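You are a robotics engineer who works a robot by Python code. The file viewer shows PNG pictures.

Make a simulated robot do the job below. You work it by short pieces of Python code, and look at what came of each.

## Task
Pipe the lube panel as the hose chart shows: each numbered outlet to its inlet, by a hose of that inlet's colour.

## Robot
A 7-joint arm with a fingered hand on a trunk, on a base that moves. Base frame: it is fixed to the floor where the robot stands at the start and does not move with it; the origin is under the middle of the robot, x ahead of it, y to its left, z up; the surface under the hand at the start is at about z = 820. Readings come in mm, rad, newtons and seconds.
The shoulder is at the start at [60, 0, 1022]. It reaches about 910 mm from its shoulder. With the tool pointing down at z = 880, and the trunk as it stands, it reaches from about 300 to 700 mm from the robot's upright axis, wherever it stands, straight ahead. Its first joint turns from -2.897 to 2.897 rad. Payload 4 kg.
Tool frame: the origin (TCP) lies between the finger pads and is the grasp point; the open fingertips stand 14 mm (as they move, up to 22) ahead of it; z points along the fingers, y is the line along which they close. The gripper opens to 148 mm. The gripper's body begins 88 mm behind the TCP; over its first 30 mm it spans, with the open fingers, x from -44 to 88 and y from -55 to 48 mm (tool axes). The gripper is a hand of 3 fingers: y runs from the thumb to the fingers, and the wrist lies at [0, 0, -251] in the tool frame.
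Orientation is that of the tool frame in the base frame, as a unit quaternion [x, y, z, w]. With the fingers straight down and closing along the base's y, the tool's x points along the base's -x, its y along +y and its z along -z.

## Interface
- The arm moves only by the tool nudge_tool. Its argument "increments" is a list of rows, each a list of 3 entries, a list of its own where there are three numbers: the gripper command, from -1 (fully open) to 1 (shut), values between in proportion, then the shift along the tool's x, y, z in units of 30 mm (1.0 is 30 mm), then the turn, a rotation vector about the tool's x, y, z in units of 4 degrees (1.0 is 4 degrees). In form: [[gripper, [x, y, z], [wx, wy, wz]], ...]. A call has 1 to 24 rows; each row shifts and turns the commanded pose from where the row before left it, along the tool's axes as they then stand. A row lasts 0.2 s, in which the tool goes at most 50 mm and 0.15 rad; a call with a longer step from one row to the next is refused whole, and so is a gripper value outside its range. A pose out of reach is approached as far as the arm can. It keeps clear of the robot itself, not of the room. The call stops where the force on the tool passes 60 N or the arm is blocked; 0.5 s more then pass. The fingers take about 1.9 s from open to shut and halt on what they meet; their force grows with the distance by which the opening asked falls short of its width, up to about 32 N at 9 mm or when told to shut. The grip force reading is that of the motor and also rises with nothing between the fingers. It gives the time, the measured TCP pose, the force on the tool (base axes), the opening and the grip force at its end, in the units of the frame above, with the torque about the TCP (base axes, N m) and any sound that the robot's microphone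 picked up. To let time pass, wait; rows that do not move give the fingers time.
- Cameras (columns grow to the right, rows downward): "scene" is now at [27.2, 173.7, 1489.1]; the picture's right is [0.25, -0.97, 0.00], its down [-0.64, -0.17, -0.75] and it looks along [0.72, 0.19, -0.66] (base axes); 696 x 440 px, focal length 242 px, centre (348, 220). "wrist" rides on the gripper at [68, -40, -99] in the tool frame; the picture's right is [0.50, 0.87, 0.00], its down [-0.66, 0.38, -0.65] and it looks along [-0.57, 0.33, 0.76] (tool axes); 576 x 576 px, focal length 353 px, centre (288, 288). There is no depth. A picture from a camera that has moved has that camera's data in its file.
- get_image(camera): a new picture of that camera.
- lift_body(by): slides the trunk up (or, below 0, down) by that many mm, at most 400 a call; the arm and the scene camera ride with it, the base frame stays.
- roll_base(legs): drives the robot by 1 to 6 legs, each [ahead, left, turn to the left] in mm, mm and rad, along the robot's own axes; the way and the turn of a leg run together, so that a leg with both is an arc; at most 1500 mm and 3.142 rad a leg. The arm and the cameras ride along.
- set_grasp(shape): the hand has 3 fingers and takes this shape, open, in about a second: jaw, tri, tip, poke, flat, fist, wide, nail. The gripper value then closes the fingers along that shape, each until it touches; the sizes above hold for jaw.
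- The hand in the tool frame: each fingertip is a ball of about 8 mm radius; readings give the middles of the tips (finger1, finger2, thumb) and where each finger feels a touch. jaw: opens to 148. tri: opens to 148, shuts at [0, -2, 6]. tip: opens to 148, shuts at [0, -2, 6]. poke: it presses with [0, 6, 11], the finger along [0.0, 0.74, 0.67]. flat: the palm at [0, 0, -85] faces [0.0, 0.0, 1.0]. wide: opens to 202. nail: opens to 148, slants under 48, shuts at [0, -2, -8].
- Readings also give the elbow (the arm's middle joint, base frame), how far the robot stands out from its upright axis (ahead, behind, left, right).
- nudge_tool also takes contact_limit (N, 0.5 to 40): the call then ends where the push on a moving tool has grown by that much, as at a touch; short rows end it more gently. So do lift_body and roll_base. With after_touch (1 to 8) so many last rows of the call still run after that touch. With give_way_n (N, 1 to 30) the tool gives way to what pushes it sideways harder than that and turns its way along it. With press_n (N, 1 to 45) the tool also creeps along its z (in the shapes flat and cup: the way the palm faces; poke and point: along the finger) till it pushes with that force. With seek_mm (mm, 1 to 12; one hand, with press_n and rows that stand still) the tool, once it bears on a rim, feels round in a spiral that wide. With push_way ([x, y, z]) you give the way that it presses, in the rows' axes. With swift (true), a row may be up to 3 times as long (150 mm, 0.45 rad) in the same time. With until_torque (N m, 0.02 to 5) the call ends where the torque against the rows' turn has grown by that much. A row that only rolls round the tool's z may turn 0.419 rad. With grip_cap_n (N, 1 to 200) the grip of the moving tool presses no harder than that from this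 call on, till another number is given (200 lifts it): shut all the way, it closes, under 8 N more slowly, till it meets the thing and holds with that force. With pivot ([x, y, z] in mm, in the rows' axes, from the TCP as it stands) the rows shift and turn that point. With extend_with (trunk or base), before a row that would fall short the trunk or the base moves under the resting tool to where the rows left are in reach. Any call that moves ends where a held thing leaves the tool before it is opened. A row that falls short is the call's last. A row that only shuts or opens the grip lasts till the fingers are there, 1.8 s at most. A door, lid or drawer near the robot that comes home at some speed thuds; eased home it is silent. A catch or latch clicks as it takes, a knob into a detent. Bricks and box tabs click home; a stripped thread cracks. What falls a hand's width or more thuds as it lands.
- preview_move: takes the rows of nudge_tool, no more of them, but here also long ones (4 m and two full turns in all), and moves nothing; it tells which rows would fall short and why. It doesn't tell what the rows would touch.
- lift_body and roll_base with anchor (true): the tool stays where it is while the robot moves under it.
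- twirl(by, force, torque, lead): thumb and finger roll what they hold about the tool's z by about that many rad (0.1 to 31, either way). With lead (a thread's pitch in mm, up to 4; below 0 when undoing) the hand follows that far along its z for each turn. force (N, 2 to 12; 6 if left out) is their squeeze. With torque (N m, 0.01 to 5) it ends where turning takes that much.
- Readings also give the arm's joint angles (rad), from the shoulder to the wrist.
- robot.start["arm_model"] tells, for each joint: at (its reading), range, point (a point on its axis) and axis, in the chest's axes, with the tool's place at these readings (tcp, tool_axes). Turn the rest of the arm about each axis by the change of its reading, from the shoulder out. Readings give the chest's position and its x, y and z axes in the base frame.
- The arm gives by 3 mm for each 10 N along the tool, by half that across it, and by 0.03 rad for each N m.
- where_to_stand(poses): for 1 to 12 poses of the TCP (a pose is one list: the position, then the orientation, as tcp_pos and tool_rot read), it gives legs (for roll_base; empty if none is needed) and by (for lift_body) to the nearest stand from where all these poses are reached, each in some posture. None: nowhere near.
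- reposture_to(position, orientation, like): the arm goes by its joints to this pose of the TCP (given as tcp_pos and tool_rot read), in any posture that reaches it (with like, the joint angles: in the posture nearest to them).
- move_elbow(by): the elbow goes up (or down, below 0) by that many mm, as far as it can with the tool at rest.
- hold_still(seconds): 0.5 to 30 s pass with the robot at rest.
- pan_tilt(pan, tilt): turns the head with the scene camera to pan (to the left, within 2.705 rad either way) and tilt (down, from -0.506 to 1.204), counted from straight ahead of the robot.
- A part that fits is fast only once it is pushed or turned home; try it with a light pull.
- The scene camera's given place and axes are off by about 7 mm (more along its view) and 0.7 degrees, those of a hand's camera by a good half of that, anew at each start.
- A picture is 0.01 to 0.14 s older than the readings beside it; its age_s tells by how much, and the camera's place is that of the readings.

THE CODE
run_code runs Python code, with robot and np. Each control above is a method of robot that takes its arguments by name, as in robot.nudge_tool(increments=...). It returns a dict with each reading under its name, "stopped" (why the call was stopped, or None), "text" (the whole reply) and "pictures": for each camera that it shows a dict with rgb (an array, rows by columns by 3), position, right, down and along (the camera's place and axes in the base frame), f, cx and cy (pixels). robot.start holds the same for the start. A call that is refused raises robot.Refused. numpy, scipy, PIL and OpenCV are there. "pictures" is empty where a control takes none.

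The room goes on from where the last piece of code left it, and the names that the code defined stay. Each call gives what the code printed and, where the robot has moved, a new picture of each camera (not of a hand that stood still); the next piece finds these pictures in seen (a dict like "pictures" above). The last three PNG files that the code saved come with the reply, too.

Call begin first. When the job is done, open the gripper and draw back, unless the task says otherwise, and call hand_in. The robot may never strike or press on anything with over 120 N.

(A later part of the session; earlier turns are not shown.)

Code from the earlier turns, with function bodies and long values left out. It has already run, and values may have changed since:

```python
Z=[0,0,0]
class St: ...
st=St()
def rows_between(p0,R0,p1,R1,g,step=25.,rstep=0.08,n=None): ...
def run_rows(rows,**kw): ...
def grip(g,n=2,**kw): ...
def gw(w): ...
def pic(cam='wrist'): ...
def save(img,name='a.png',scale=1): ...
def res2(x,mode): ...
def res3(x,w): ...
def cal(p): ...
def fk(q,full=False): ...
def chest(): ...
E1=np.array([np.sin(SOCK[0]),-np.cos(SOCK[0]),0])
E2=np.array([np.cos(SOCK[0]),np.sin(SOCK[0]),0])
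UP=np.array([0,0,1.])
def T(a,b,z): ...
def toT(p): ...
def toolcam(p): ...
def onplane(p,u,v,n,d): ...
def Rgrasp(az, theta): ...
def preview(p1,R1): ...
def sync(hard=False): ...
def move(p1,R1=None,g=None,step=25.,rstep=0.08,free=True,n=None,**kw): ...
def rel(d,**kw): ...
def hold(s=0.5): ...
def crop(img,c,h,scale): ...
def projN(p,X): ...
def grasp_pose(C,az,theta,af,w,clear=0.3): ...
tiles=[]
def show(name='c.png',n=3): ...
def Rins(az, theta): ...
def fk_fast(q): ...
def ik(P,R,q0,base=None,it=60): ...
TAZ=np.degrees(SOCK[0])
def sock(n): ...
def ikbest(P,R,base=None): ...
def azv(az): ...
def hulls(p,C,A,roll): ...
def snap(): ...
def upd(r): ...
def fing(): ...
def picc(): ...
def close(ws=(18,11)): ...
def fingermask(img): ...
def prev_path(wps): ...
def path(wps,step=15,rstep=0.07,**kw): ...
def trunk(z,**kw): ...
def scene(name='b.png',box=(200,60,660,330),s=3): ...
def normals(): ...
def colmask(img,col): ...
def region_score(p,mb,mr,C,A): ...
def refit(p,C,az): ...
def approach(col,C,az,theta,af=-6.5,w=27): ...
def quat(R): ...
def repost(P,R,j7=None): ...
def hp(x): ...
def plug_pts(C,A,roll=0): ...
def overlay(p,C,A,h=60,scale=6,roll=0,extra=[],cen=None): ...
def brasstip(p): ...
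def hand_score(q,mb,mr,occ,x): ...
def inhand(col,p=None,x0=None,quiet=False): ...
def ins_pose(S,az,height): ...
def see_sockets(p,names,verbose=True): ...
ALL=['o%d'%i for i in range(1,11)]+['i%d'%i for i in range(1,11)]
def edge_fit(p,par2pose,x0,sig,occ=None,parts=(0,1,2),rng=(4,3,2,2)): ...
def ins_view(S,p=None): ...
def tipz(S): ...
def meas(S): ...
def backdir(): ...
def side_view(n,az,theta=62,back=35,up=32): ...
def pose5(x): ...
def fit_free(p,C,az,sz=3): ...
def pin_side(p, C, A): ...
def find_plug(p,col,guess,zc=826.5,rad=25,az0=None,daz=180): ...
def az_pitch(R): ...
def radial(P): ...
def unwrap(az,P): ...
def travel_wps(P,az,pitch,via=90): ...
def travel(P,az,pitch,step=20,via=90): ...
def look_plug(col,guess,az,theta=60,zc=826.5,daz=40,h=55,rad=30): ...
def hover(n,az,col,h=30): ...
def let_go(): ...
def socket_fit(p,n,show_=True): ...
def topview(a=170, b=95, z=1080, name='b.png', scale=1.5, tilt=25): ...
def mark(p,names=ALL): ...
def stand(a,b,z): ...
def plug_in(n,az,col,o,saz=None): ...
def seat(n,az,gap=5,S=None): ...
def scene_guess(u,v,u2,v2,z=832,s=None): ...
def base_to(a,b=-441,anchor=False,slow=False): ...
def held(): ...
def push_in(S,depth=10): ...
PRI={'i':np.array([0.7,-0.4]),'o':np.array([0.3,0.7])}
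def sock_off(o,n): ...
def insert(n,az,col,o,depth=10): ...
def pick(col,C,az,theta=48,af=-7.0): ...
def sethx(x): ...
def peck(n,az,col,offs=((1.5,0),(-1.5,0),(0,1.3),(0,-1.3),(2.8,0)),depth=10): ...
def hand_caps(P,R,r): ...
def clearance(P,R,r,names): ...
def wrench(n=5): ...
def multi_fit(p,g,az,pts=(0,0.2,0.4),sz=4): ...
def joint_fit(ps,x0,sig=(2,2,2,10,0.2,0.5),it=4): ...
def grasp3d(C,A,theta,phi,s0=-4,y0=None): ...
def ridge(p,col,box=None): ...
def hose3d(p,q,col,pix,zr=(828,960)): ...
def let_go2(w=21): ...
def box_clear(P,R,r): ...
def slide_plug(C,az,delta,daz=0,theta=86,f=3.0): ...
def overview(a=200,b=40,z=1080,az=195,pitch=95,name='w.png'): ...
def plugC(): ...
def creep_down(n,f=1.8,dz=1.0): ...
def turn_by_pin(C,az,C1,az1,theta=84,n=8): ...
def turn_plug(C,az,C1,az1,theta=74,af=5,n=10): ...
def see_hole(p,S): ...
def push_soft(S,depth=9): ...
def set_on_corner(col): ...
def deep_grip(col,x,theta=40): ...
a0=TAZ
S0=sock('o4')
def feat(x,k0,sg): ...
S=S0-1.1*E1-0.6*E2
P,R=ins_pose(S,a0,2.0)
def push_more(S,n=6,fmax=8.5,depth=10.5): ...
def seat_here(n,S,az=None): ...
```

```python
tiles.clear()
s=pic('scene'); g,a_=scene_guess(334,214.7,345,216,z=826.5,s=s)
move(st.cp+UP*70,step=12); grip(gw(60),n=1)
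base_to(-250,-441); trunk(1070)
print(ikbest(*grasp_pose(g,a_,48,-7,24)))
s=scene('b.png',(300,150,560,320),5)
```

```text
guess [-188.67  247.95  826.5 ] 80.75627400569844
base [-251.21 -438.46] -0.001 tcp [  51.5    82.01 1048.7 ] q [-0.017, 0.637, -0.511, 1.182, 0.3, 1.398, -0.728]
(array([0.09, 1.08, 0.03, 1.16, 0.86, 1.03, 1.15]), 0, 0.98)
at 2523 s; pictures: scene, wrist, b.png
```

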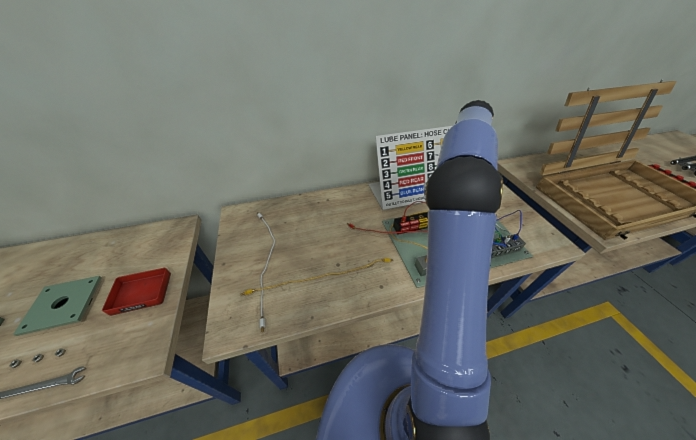

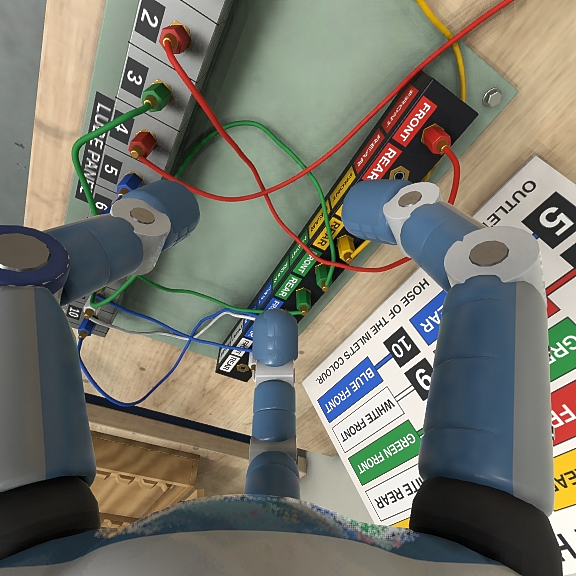

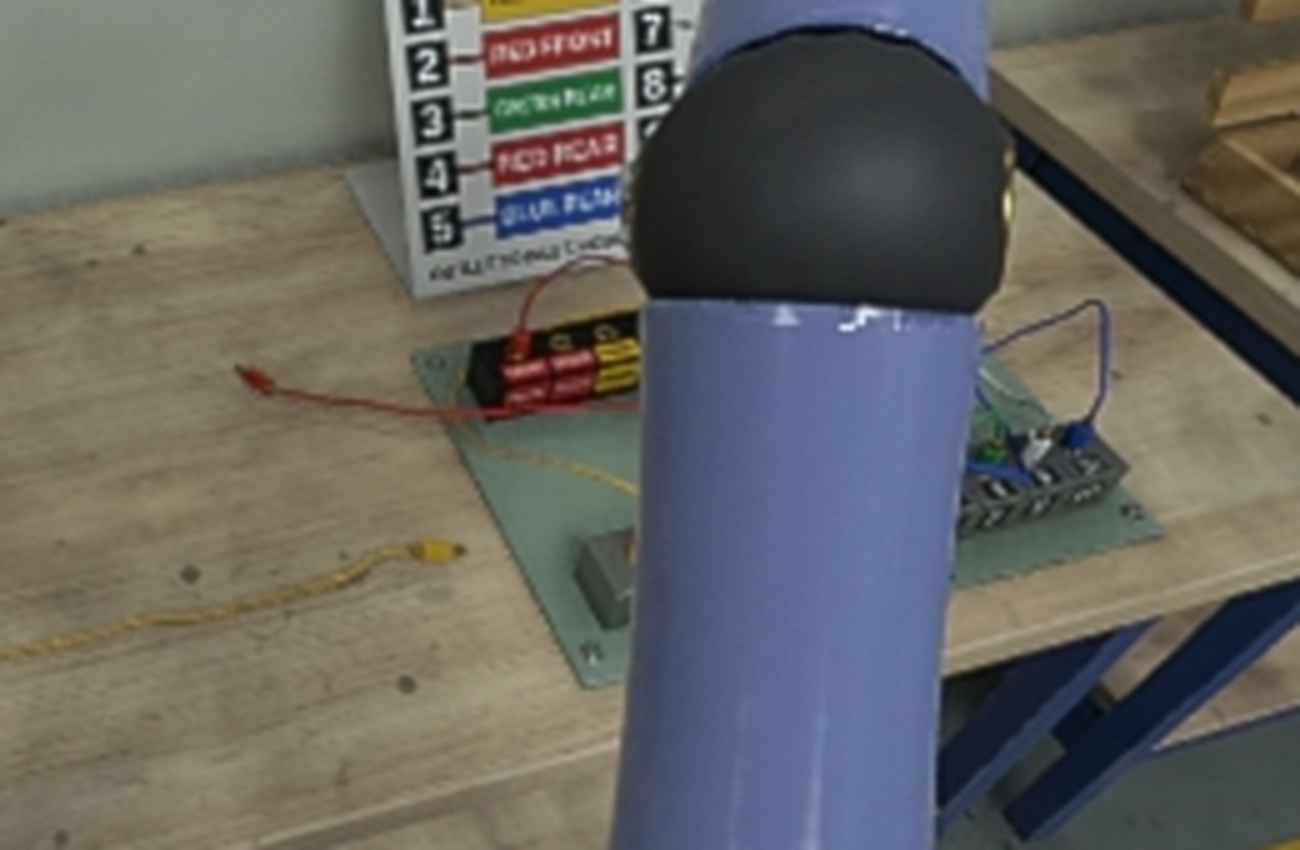

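```python
tiles.clear()
g,a_=scene_guess(300+255/5,150+380/5,300+275/5,150+392/5,z=826.5,s=s); g=g+E1*10
move(T(-100,150,1050),step=20)
C,az=look_plug('r',g,a_,theta=58,daz=40); save(pic()['rgb'],'w.png',2)
P,R=grasp_pose(C,az,48,-7,27); print(box_clear(P,R,22),clearance(P,R,22,['i1']),ikbest(P,R))
def pick2(col,C,az,theta=48):
    try: pick(col,C,az,theta)
    except RuntimeError as e:
        if str(e)!='not held well' or st.r['grip_width']<5 or st.r['finger_force']<7: raise
        held()
pick2('r',C,az); 
if tiles: show()
```

```text
guess [-200.52  251.61  826.5 ] 50.6236951240786
at [-185.71  244.96 1020.02] q [-0.506, 0.799, -0.773, 1.155, 0.866, 1.23, 1.972] w 58.6 F 0.0 ft [-1.1, -0.5, 0.2]
at [-186.17  245.34  881.62] q [-0.387, 0.859, -0.532, 1.506, 1.241, 0.833, 1.466] w 58.6 F 0.1 ft [0.6, 0.0, -0.5]
plug r T [-185.06  252.93  826.5 ] az 48.5 score 0.89 pin 1.00/0.00 edge 0.23 n 140
76.5 {'i1': 86.2} (array([0.07, 0.87, 0.09, 1.61, 1.29, 0.49, 1.14]), 0, 0.95)
at [-182.72  249.36  862.26] q [-0.265, 0.866, -0.391, 1.609, 1.525, 0.768, 1.143] w 27.0 F 0.0 ft [-0.6, -0.4, 0.1]
  refit [-0.24  0.72  0.  ] daz 0.2 edge 0.26 n 133
STOPPED: stopped in row 8: the force on the tool changed by as much as was asked; the commanded pose now lies on the ro
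  contact dz -0.2 [[10.3, 12.4, 14.3], [-12.4, 11.4, 14.3], None]
  w 7.4 F 4.7 [[12.8, 7.1, 4.7], [-11.6, 6.5, 5.9], [0.4, -7.1, 5.0]] touch [[7.6, 7.6, 7.2], [-6.7, 8.0, 8.4], [0.0, -2.6, 9.9]] ft [-0.9, 0.0, 3.5] [669.2, 168.7, 837.6]
  w 7.0 F 12.3 [[11.4, 3.9, 3.7], [-11.0, 4.0, 6.0], [0.7, -3.2, 3.1]] touch [[5.6, 6.6, 10.3], [-6.5, 6.5, 9.3], [0.0, -0.4, 6.4]] ft [-0.1, 0.1, 0.2] [670.1, 168.0, 851.8]
inhand [-0.11  5.08 14.12 48.81 -0.17 -0.01] tip [ -0.18 -13.74  30.58] edge 0.06 n 66 fingers s -5.3 h 7.7
at 2553 s; pictures: scene, wrist, w.png, c.png
```

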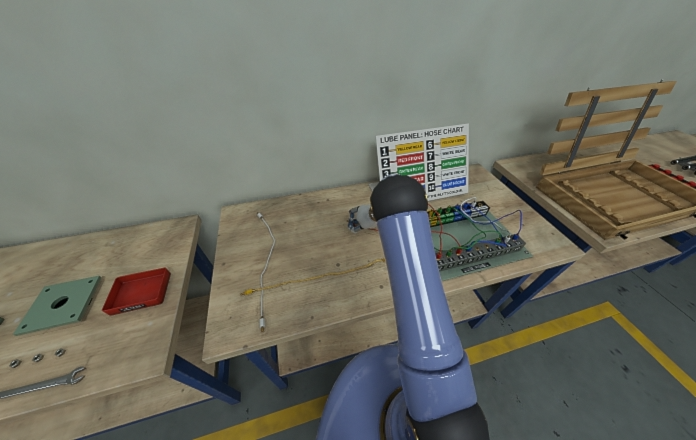

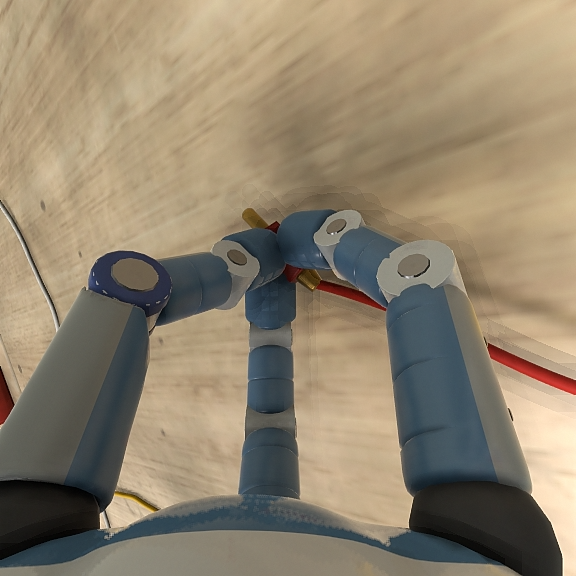

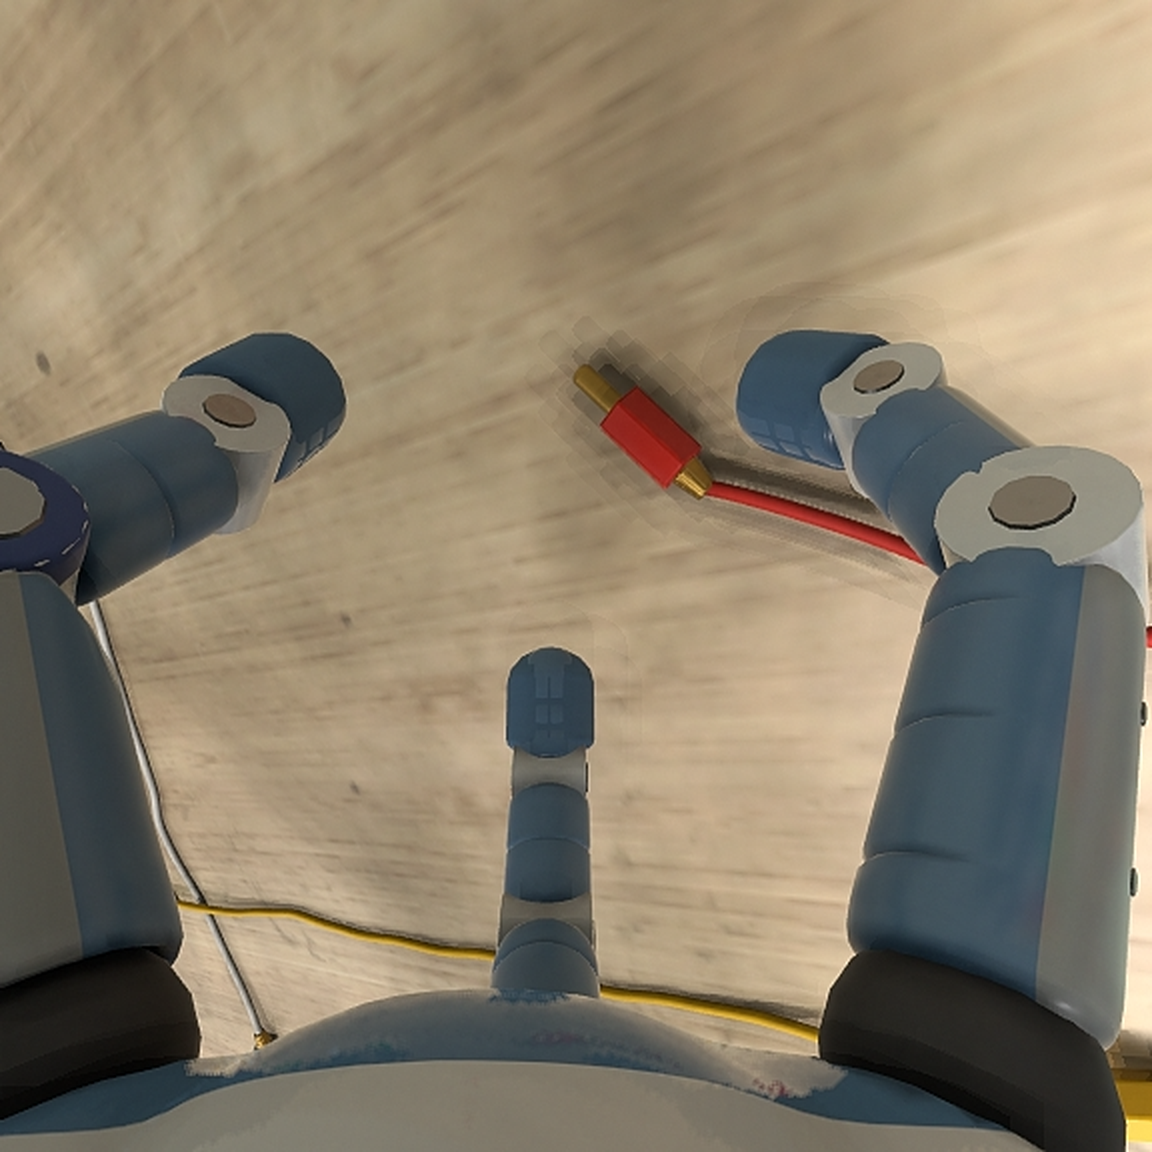

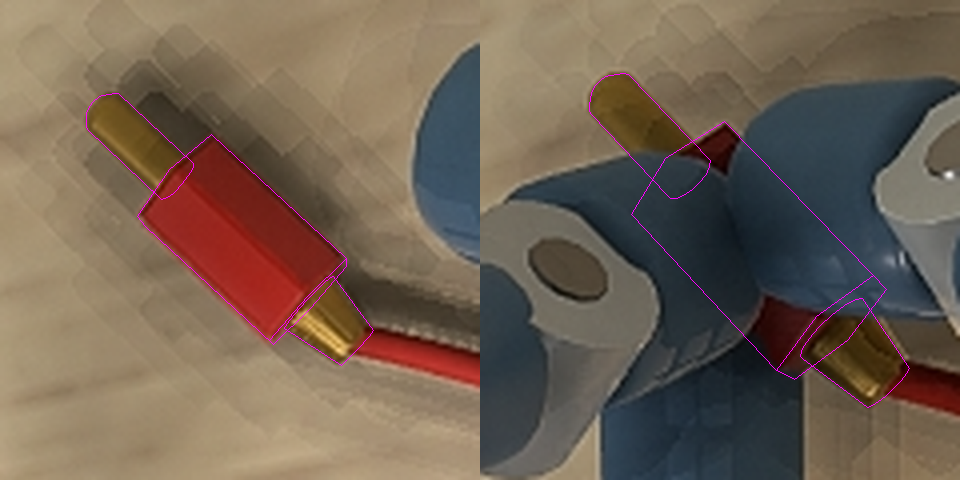

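```python
tiles.clear()
a0=TAZ-35; S0=sock('i2'); P,R=ins_pose(S0,a0,0); print(clearance(P-UP*10,R,9,['i1','i4']),ikbest(P,R))
path([(st.cp+UP*50,st.cR),(T(-140,200,970),Rgrasp(75,75)),(T(-70,150,1000),Rgrasp(120,95)),(T(0,125,990),Rgrasp(155,120))],step=10,rstep=0.06); held()
P,R=ins_pose(S0-E2*32,a0,42); path([(P,R)],step=6,rstep=0.05); hold(); sync(); inhand('r',x0=st.hx); o=see_sockets(picc(),ALL); save(pic()['rgb'],'w.png',2)
P,R=ins_pose(S0-E2*10,a0,20); r=move(P,R,step=4,contact_limit=3)
P,R=ins_pose(S0,a0,9); r=move(P,R,step=3,contact_limit=3); hold(); sync(); inhand('r',x0=st.hx); off,d_,l_=see_hole(picc(),S0); ins_view(S0+off); fing(); show()
```

```text
{'i1': 1.5, 'i4': 57.1} (array([-0.53,  0.81, -0.8 ,  1.95, -0.6 , -0.33,  1.15]), 0, 0.62)
at [ -0.17 124.95 989.96] q [-0.422, 0.431, -0.623, 1.847, 0.178, 0.438, 0.204] w 6.9 F 11.4 ft [-0.7, 0.8, -0.9]
at [ 29.91 146.93 941.27] q [-0.162, 0.51, -0.34, 2.053, 0.157, -0.23, 0.108] w 6.9 F 12.0 ft [-0.9, -0.2, 0.2]
inhand [ 0.53  4.82 13.08 52.89  0.73  0.17] tip [  0.85 -15.11  28.16] edge 0.26 n 72 fingers s -4.4 h 7.8
sockets {'i2': [1.0, 0.75], 'i3': [1.25, 0.75]}
inhand [ 0.46  4.95 13.09 51.77  0.34  0.19] tip [  0.61 -14.69  28.56] edge 0.25 n 72 fingers s -4.5 h 7.8
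  hole corr 0.83  a 1.00 b 1.25  along 1.42 lateral 0.75
  w 6.9 F 12.1 [[11.4, 3.9, 3.7], [-9.5, 3.4, 4.7], [0.7, -3.2, 3.1]] touch [[5.1, 5.6, 9.9], [-6.1, 4.6, 9.1], [0.4, 1.3, 4.4]] ft [-0.7, -0.4, 0.6] [659.6, -57.7, 907.9]
at 2571 s; pictures: scene, wrist, w.png, c.png
```

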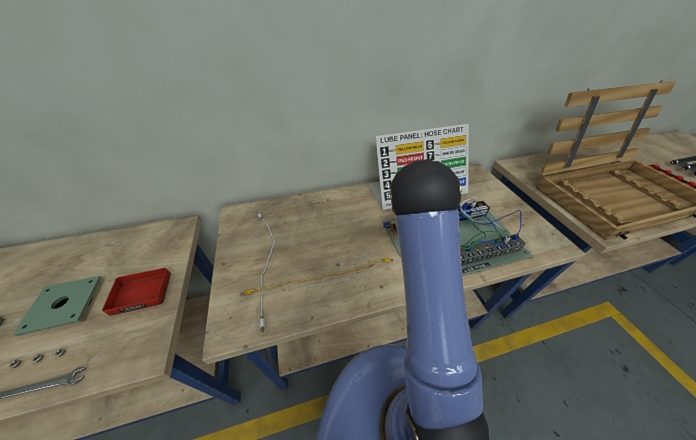

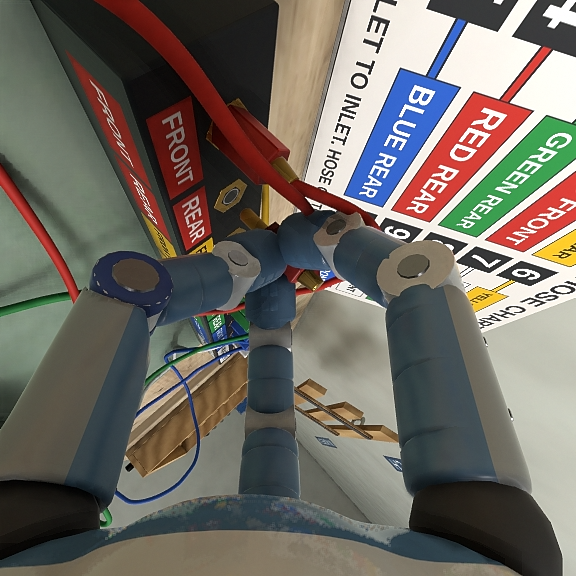

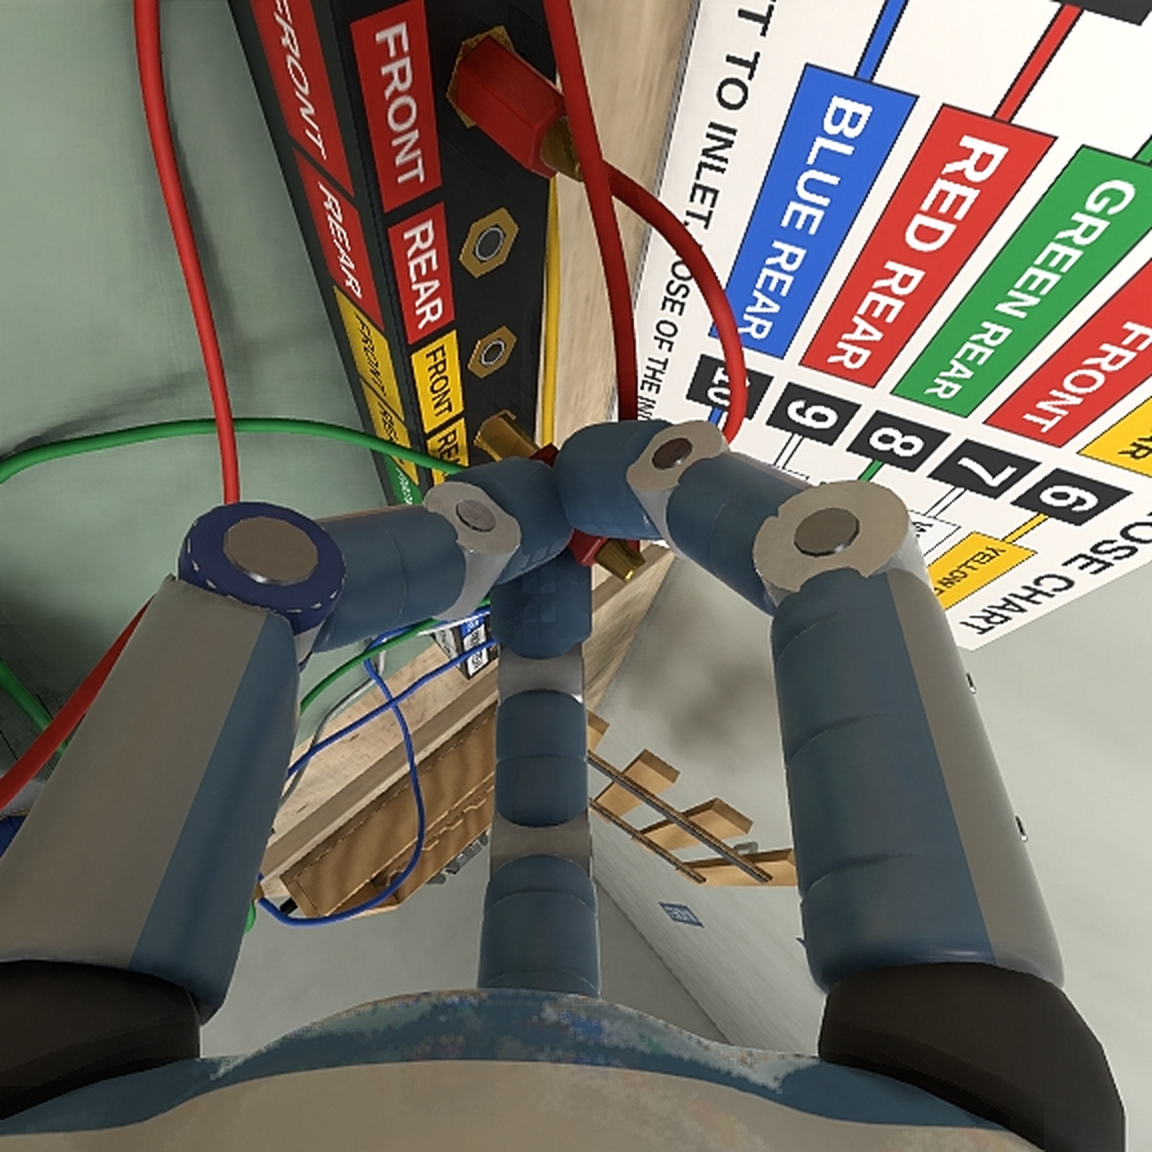

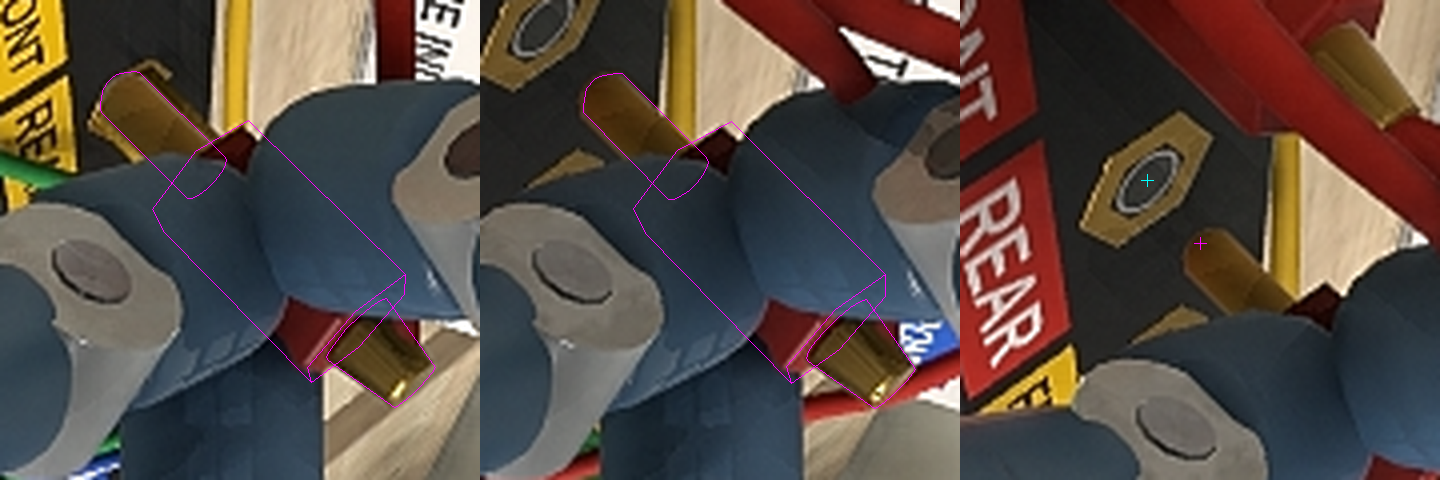

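```python
tiles.clear()
for a in (-35,-25,-15,-5): P,R=ins_pose(S0,TAZ+a,0); print(a,clearance(P-UP*10,R,9,['i1','i4']))
a0=TAZ-20
P,R=ins_pose(S0+off*0.7,a0,7); path([(P,R)],step=3,rstep=0.04); hold(); sync(); x1=st.hx.copy(); inhand('r',x0=st.hx); sethx(0.5*(x1+st.hx))
def aim(S0,n):
    off,d_,l_=see_hole(picc(),S0); pri=PRI[n[0]][0]*E1+PRI[n[0]][1]*E2
    return S0+l_*(off@l_)+d_*(0.65*(off@d_)+0.35*(pri@d_))
S=aim(S0,'i2'); st.S=S
P,R=ins_pose(S,a0,1.5); move(P,R,step=2); hold(); sync(); ins_view(S)
d,F=push_soft(S); fing(); ins_view(S); show()
```

```text
-35 {'i1': 0.5, 'i4': 56.4}
-25 {'i1': 2.5, 'i4': 53.4}
-15 {'i1': 6.1, 'i4': 49.3}
-5 {'i1': 9.5, 'i4': 44.6}
at [ 34.41 178.11 905.21] q [0.176, 0.634, -0.045, 1.984, -0.3, -0.4, 0.209] w 6.9 F 12.1 ft [-0.1, 0.0, 0.2]
inhand [ 0.24  4.79 13.48 51.5   0.94 -0.01] tip [  0.64 -14.77  29.05] edge 0.28 n 64 fingers s -5.0 h 7.6
  hole corr 0.84  a 1.25 b 1.25  along 1.76 lateral 0.20
  -0.0/0.3;  1.1/0.8;  2.3/1.1;  3.2/2.3;  4.3/3.0;  5.1/4.2;  5.9/5.6;  7.3/5.4;  8.3/6.2;  9.5/6.4;[-1.94, -0.39, 6.43]
  w 6.6 F 11.7 [[8.9, 5.9, 4.0], [-10.3, 4.9, 5.1], [0.2, -1.1, 2.4]] touch [[6.5, 7.2, 9.0], [-5.9, 6.0, 10.8], None] ft [-1.5, 0.0, 6.7] [658.5, -62.6, 890.5]
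at 2585 s; pictures: scene, wrist, c.png
```

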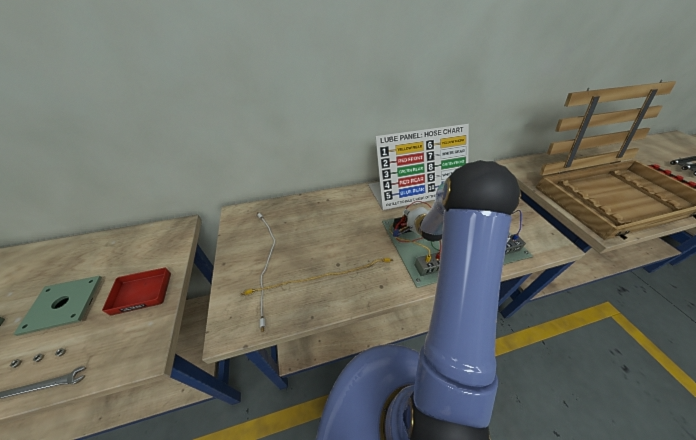

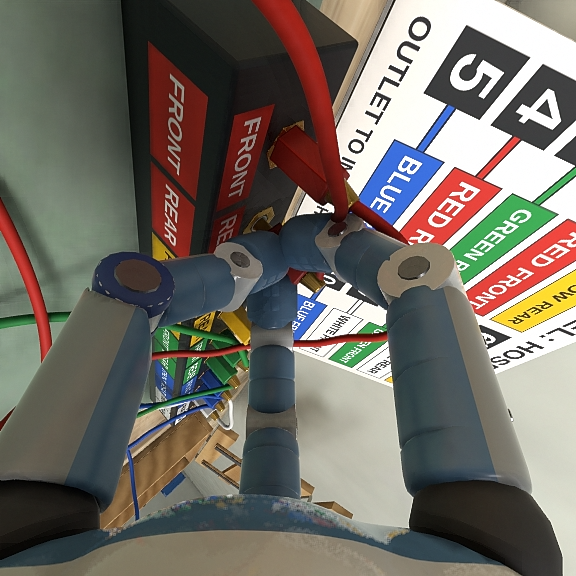

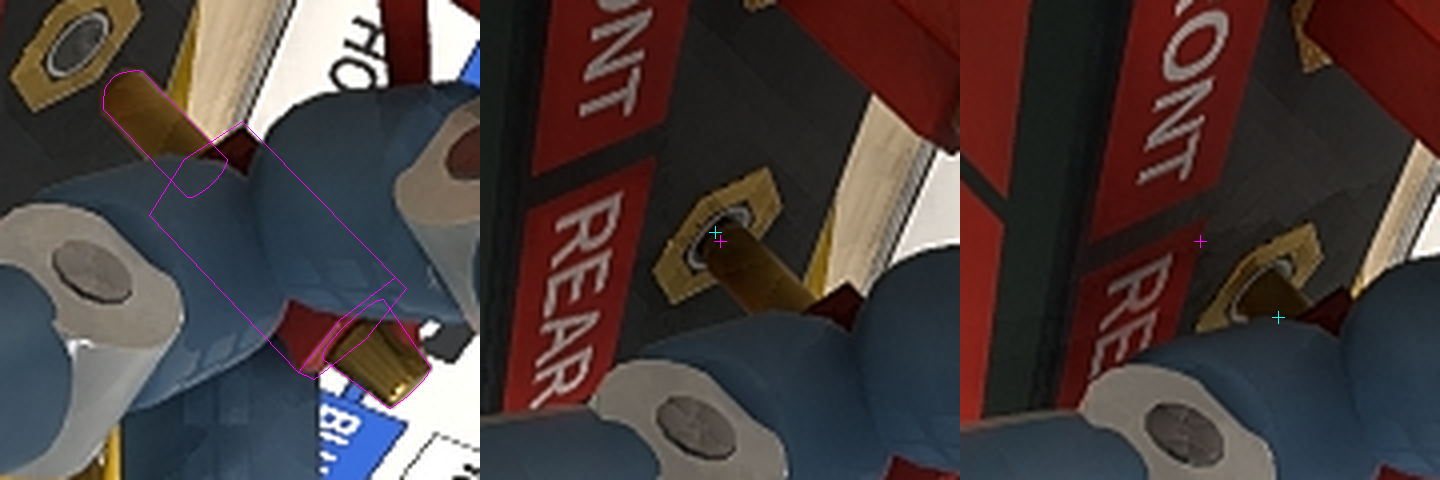

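```python
tiles.clear()
let_go(); snap(); save(pic()['rgb'],'w.png',2); seat('i2',TAZ,S=S); show()
```

```text
at [ 38.96 190.91 943.83] q [0.358, 1.079, 0.569, 0.709, -0.503, 1.449, -0.265] w 26.7 F 0.1 ft [0.5, -0.3, -0.3]
  >> heard: snap
  seat i2 43.1/3 41.0/5 41.3/8 41.8/9 40.1/12 38.1/11 35.9/10* 35.4/12 35.3/16 35.1/18 34.9/22 [2.03, 0.57, 22.47] w 4.1 tips z 6.1
at 2611 s; pictures: scene, wrist, w.png, c.png
```

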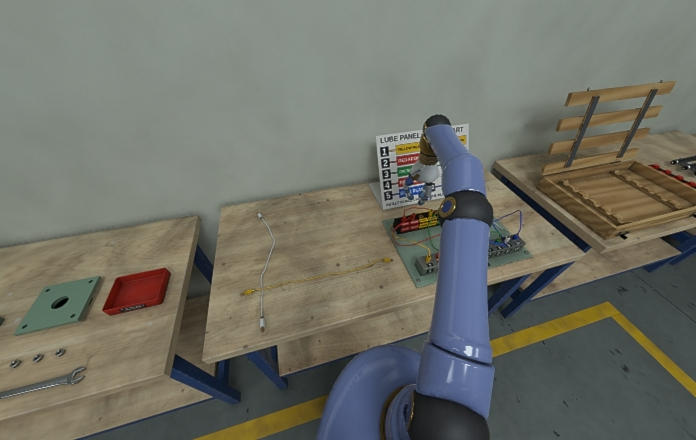

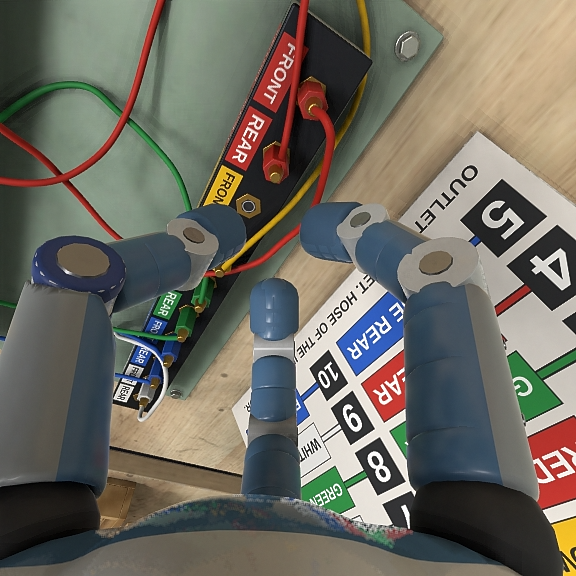

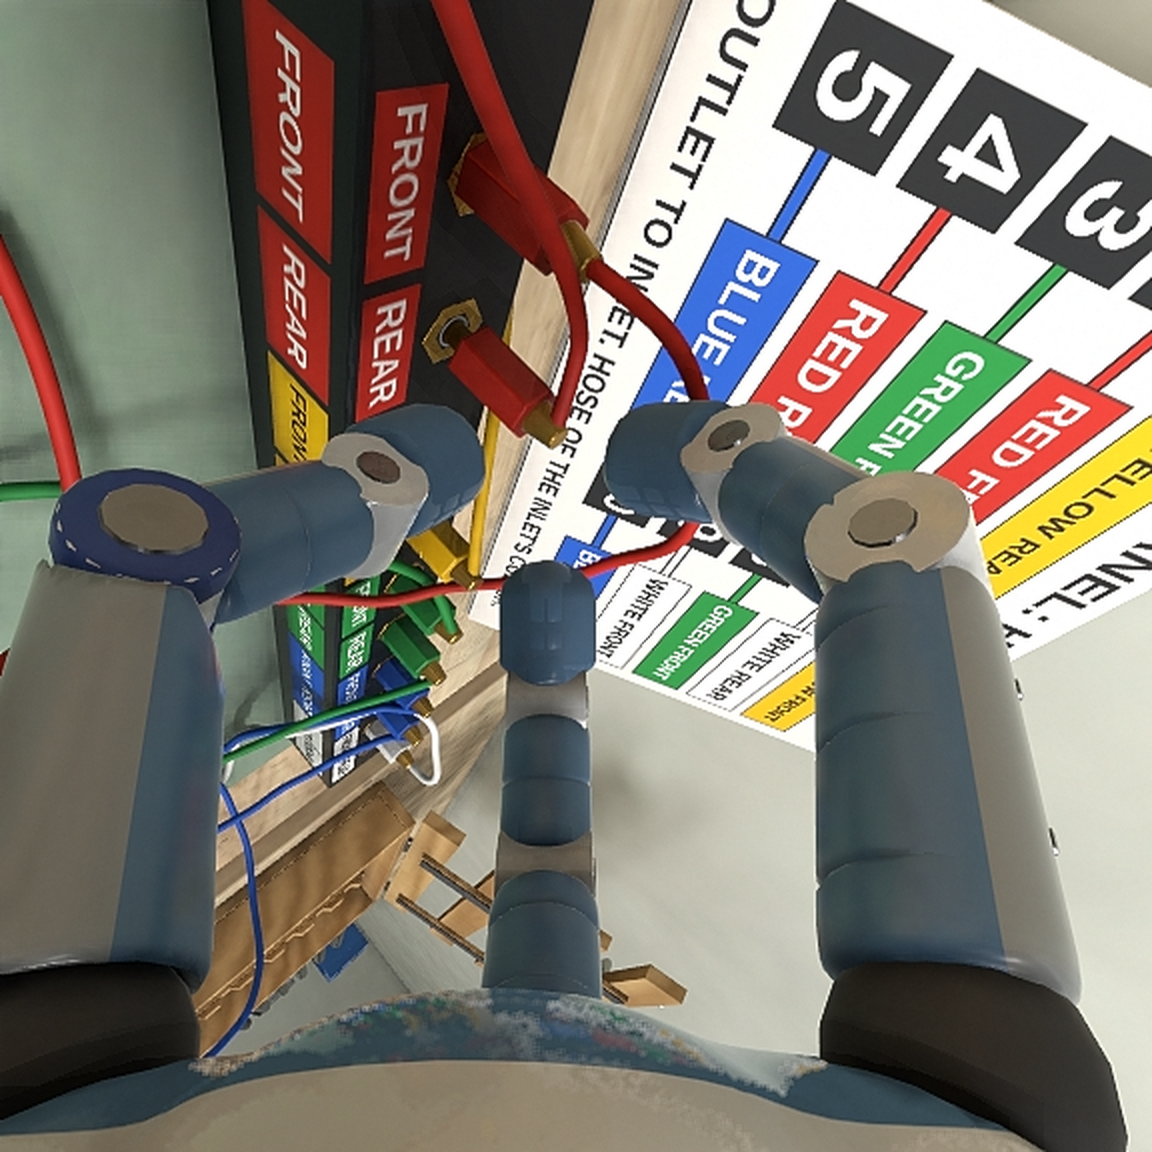

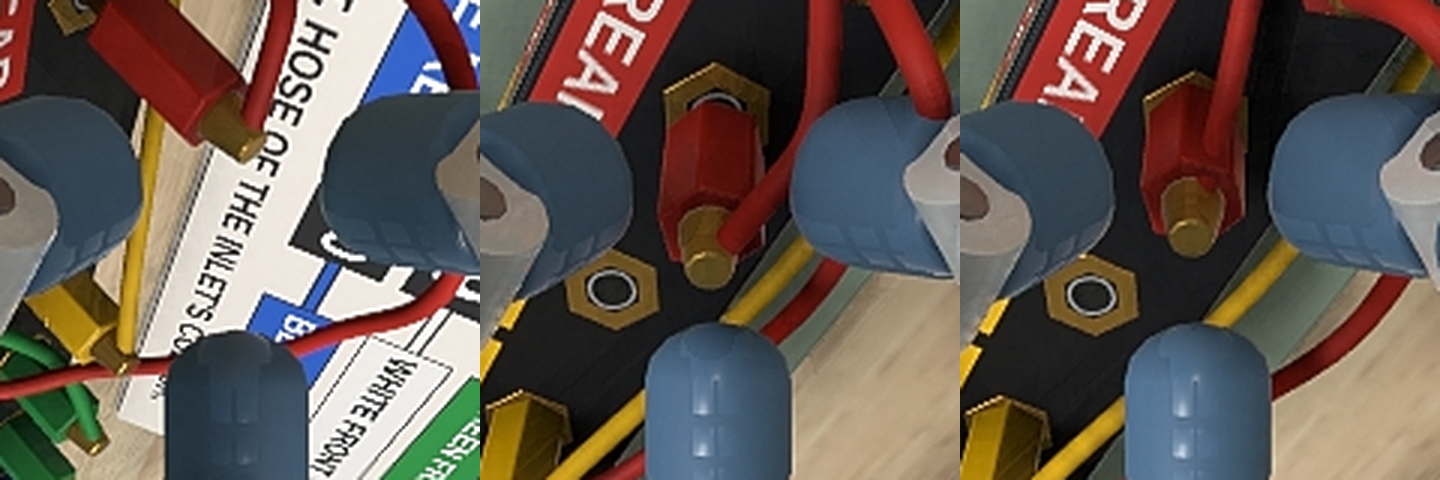

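```python
tiles.clear()
move(st.cp+UP*50-E2*30,step=12)
base_to(-120,-470)
pv1=overview(215,-50,1010,pitch=100)
pv2=overview(215,50,1010,pitch=90,name='w2.png')
s=scene('b.png',(240,150,560,330),5)
```

```text
base [-114.73 -468.37] 0.001 tcp [ 169.37  130.68 1028.4 ] q [0.414, 0.925, 0.623, 0.754, -0.489, 1.567, -0.271]
at [ 214.82  -50.41 1010.45] q [1.124, 0.426, 0.787, 1.73, -0.227, 0.97, -0.55] w 23.1 F 0.0 ft [0.6, 0.1, 0.6]
at [ 215.21   50.46 1010.08] q [0.679, 0.744, 0.641, 1.173, -0.426, 1.353, -0.333] w 148.0 F 0.1 ft [1.0, -0.2, -0.4]
at 2623 s; pictures: scene, wrist, w.png, w2.png, b.png
```

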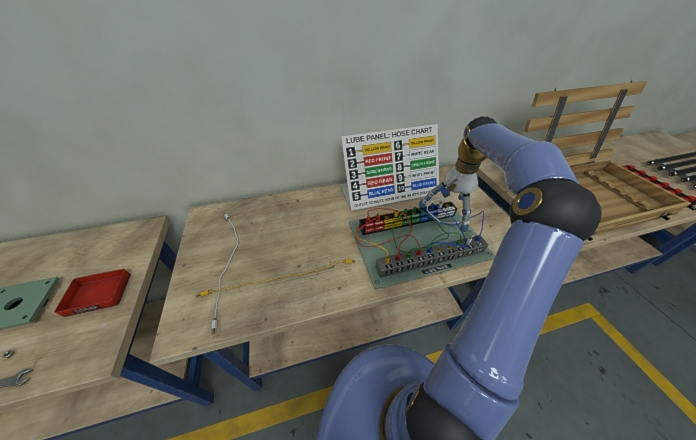

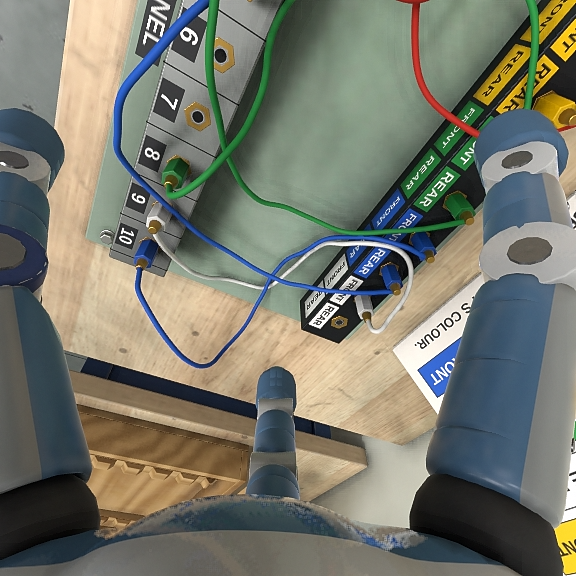

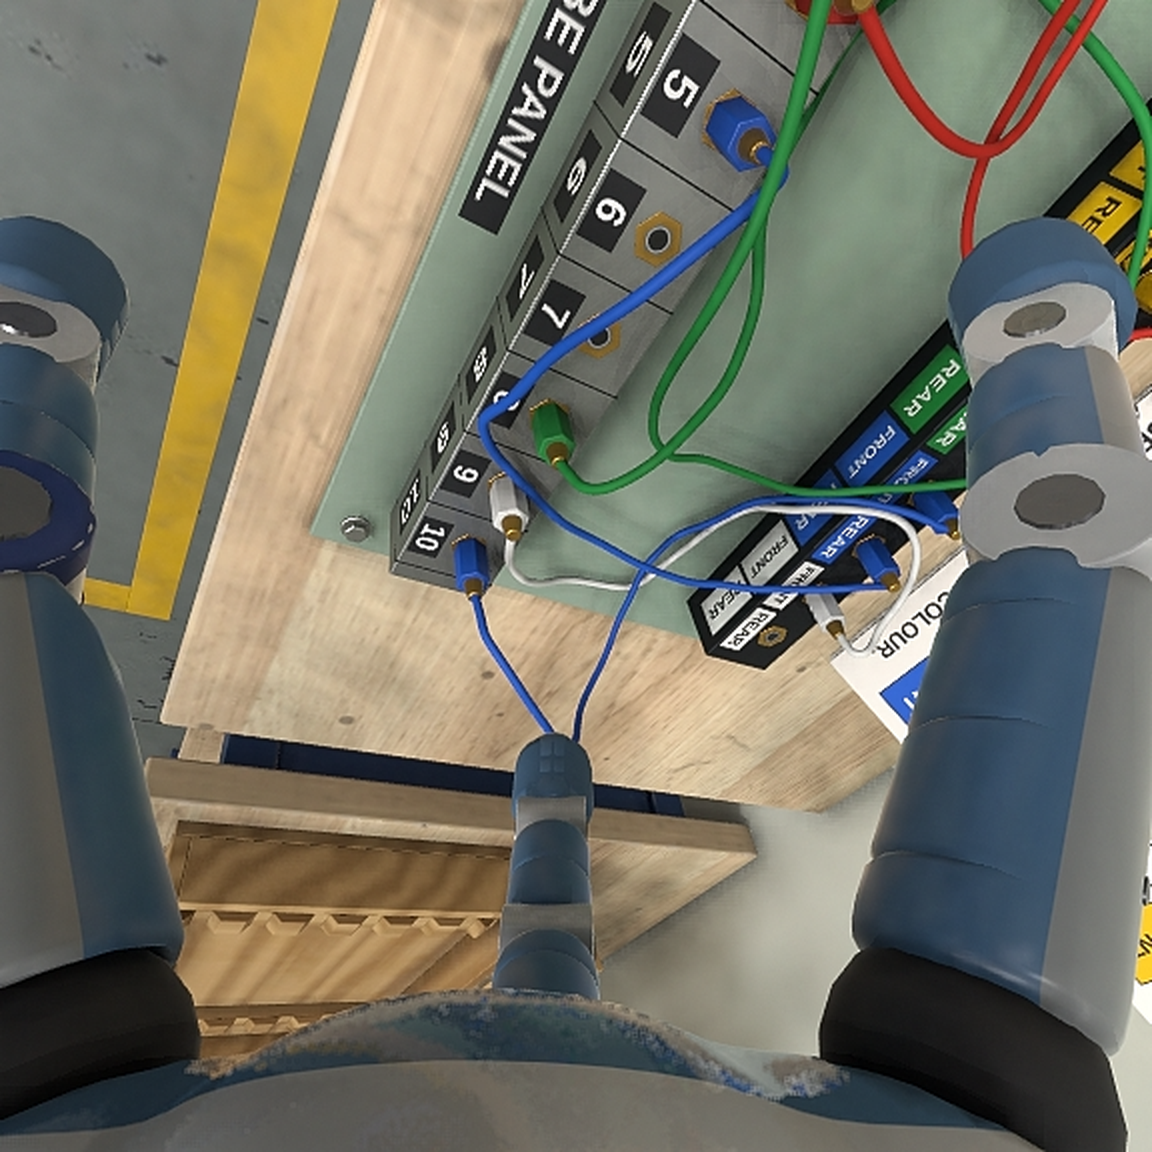

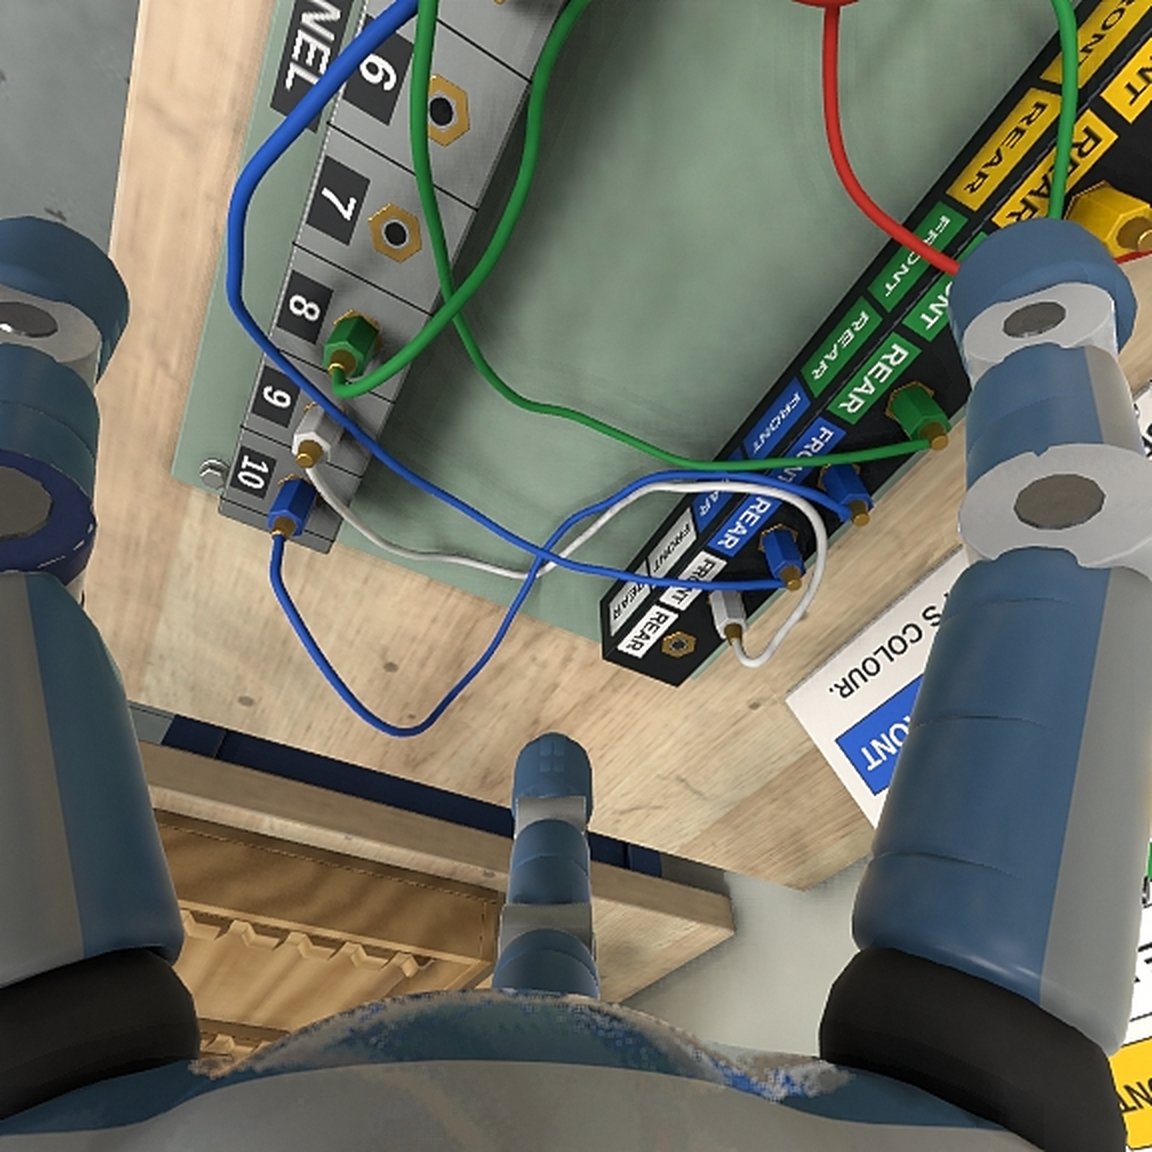

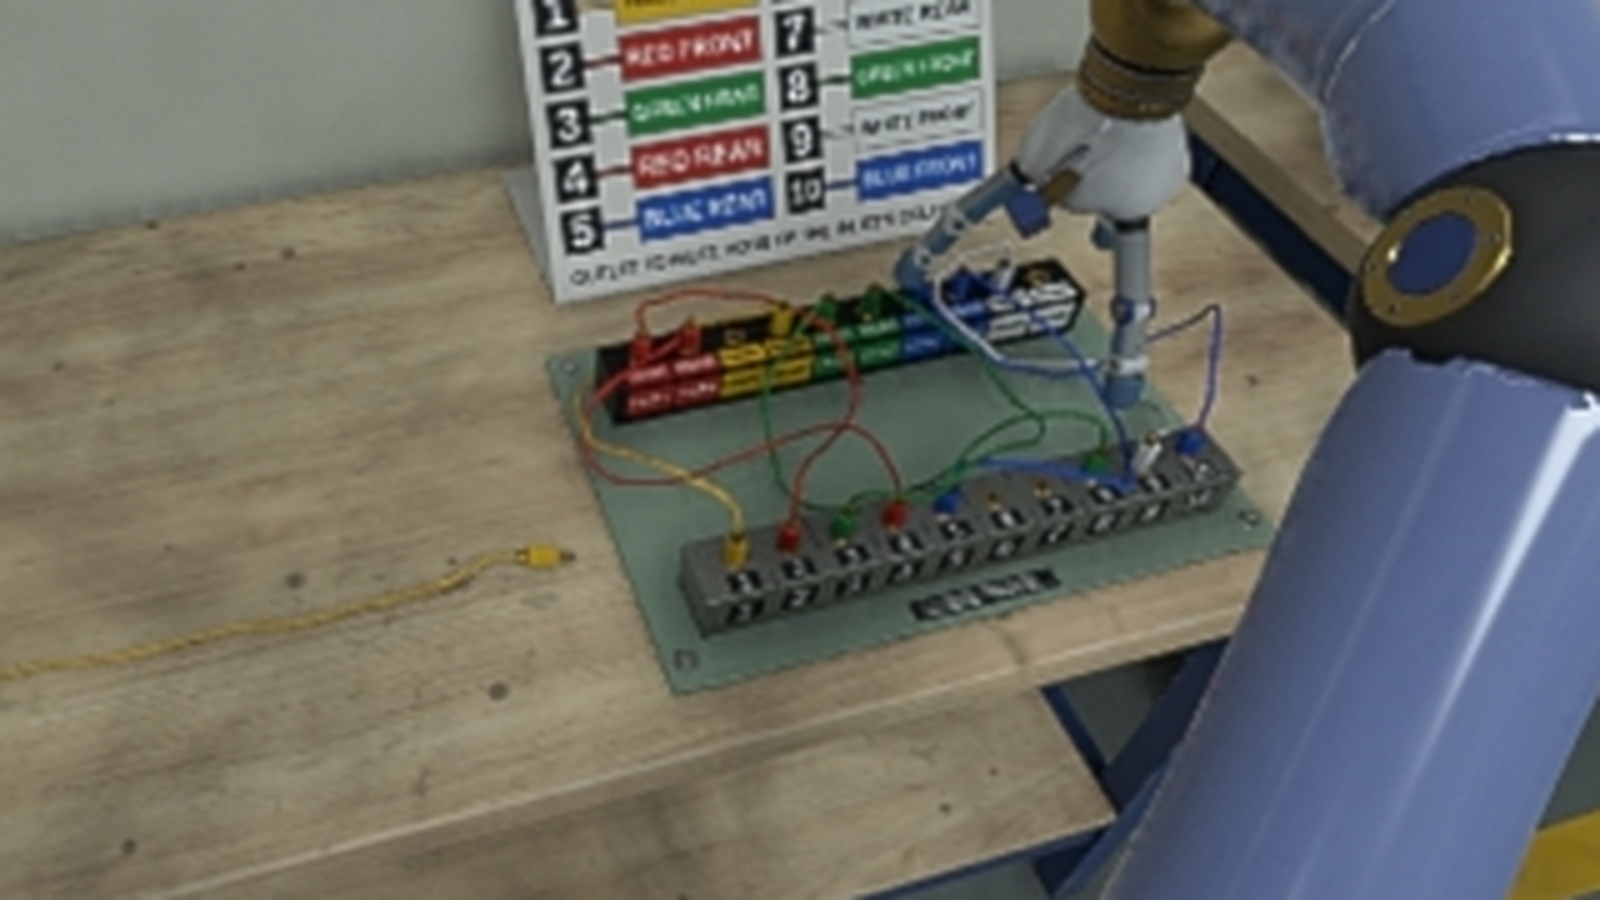

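```python
print(st.r['text'][-1200:])
p=scene('b.png',(0,0,696,440),2)
```

```text
time: 2623.0
tcp_pos: [586.6, -269.7, 1010.2]
tool_rot: [0.61, 0.792, 0.002, 0.001]
ft_force: [-1.2, -0.5, -0.2]
mean force: [0.19, -0.25, -0.18]
moment: [0.0, 0.01, 0.02]
grip_width: 148.0
finger_force: 0.0
shape: jaw
fingertips: [[71.6, 41.2, 5.0], [-70.3, 41.2, 5.3], [0.3, -83.3, 6.0]]
joint angles: [0.681, 0.742, 0.642, 1.176, -0.426, 1.349, -0.333]
elbow: [261.7, -229.8, 1298.9]
trunk travel left (down, up): [-505.0, 85.0]
robot x, y, heading: [-3.2, -90.7, 0.001]
stands out: [658.0, 331.0, 329.0, 306.0]
chest position: [-4.0, -91.3, 1070.7]
chest axes: [[1.0, 0.0024, -0.0001], [-0.0024, 1.0, 0.0], [0.0001, 0.0, 1.0]]
head pan, tilt: [0.0, 0.799]
at 2623 s; pictures: b.png
```

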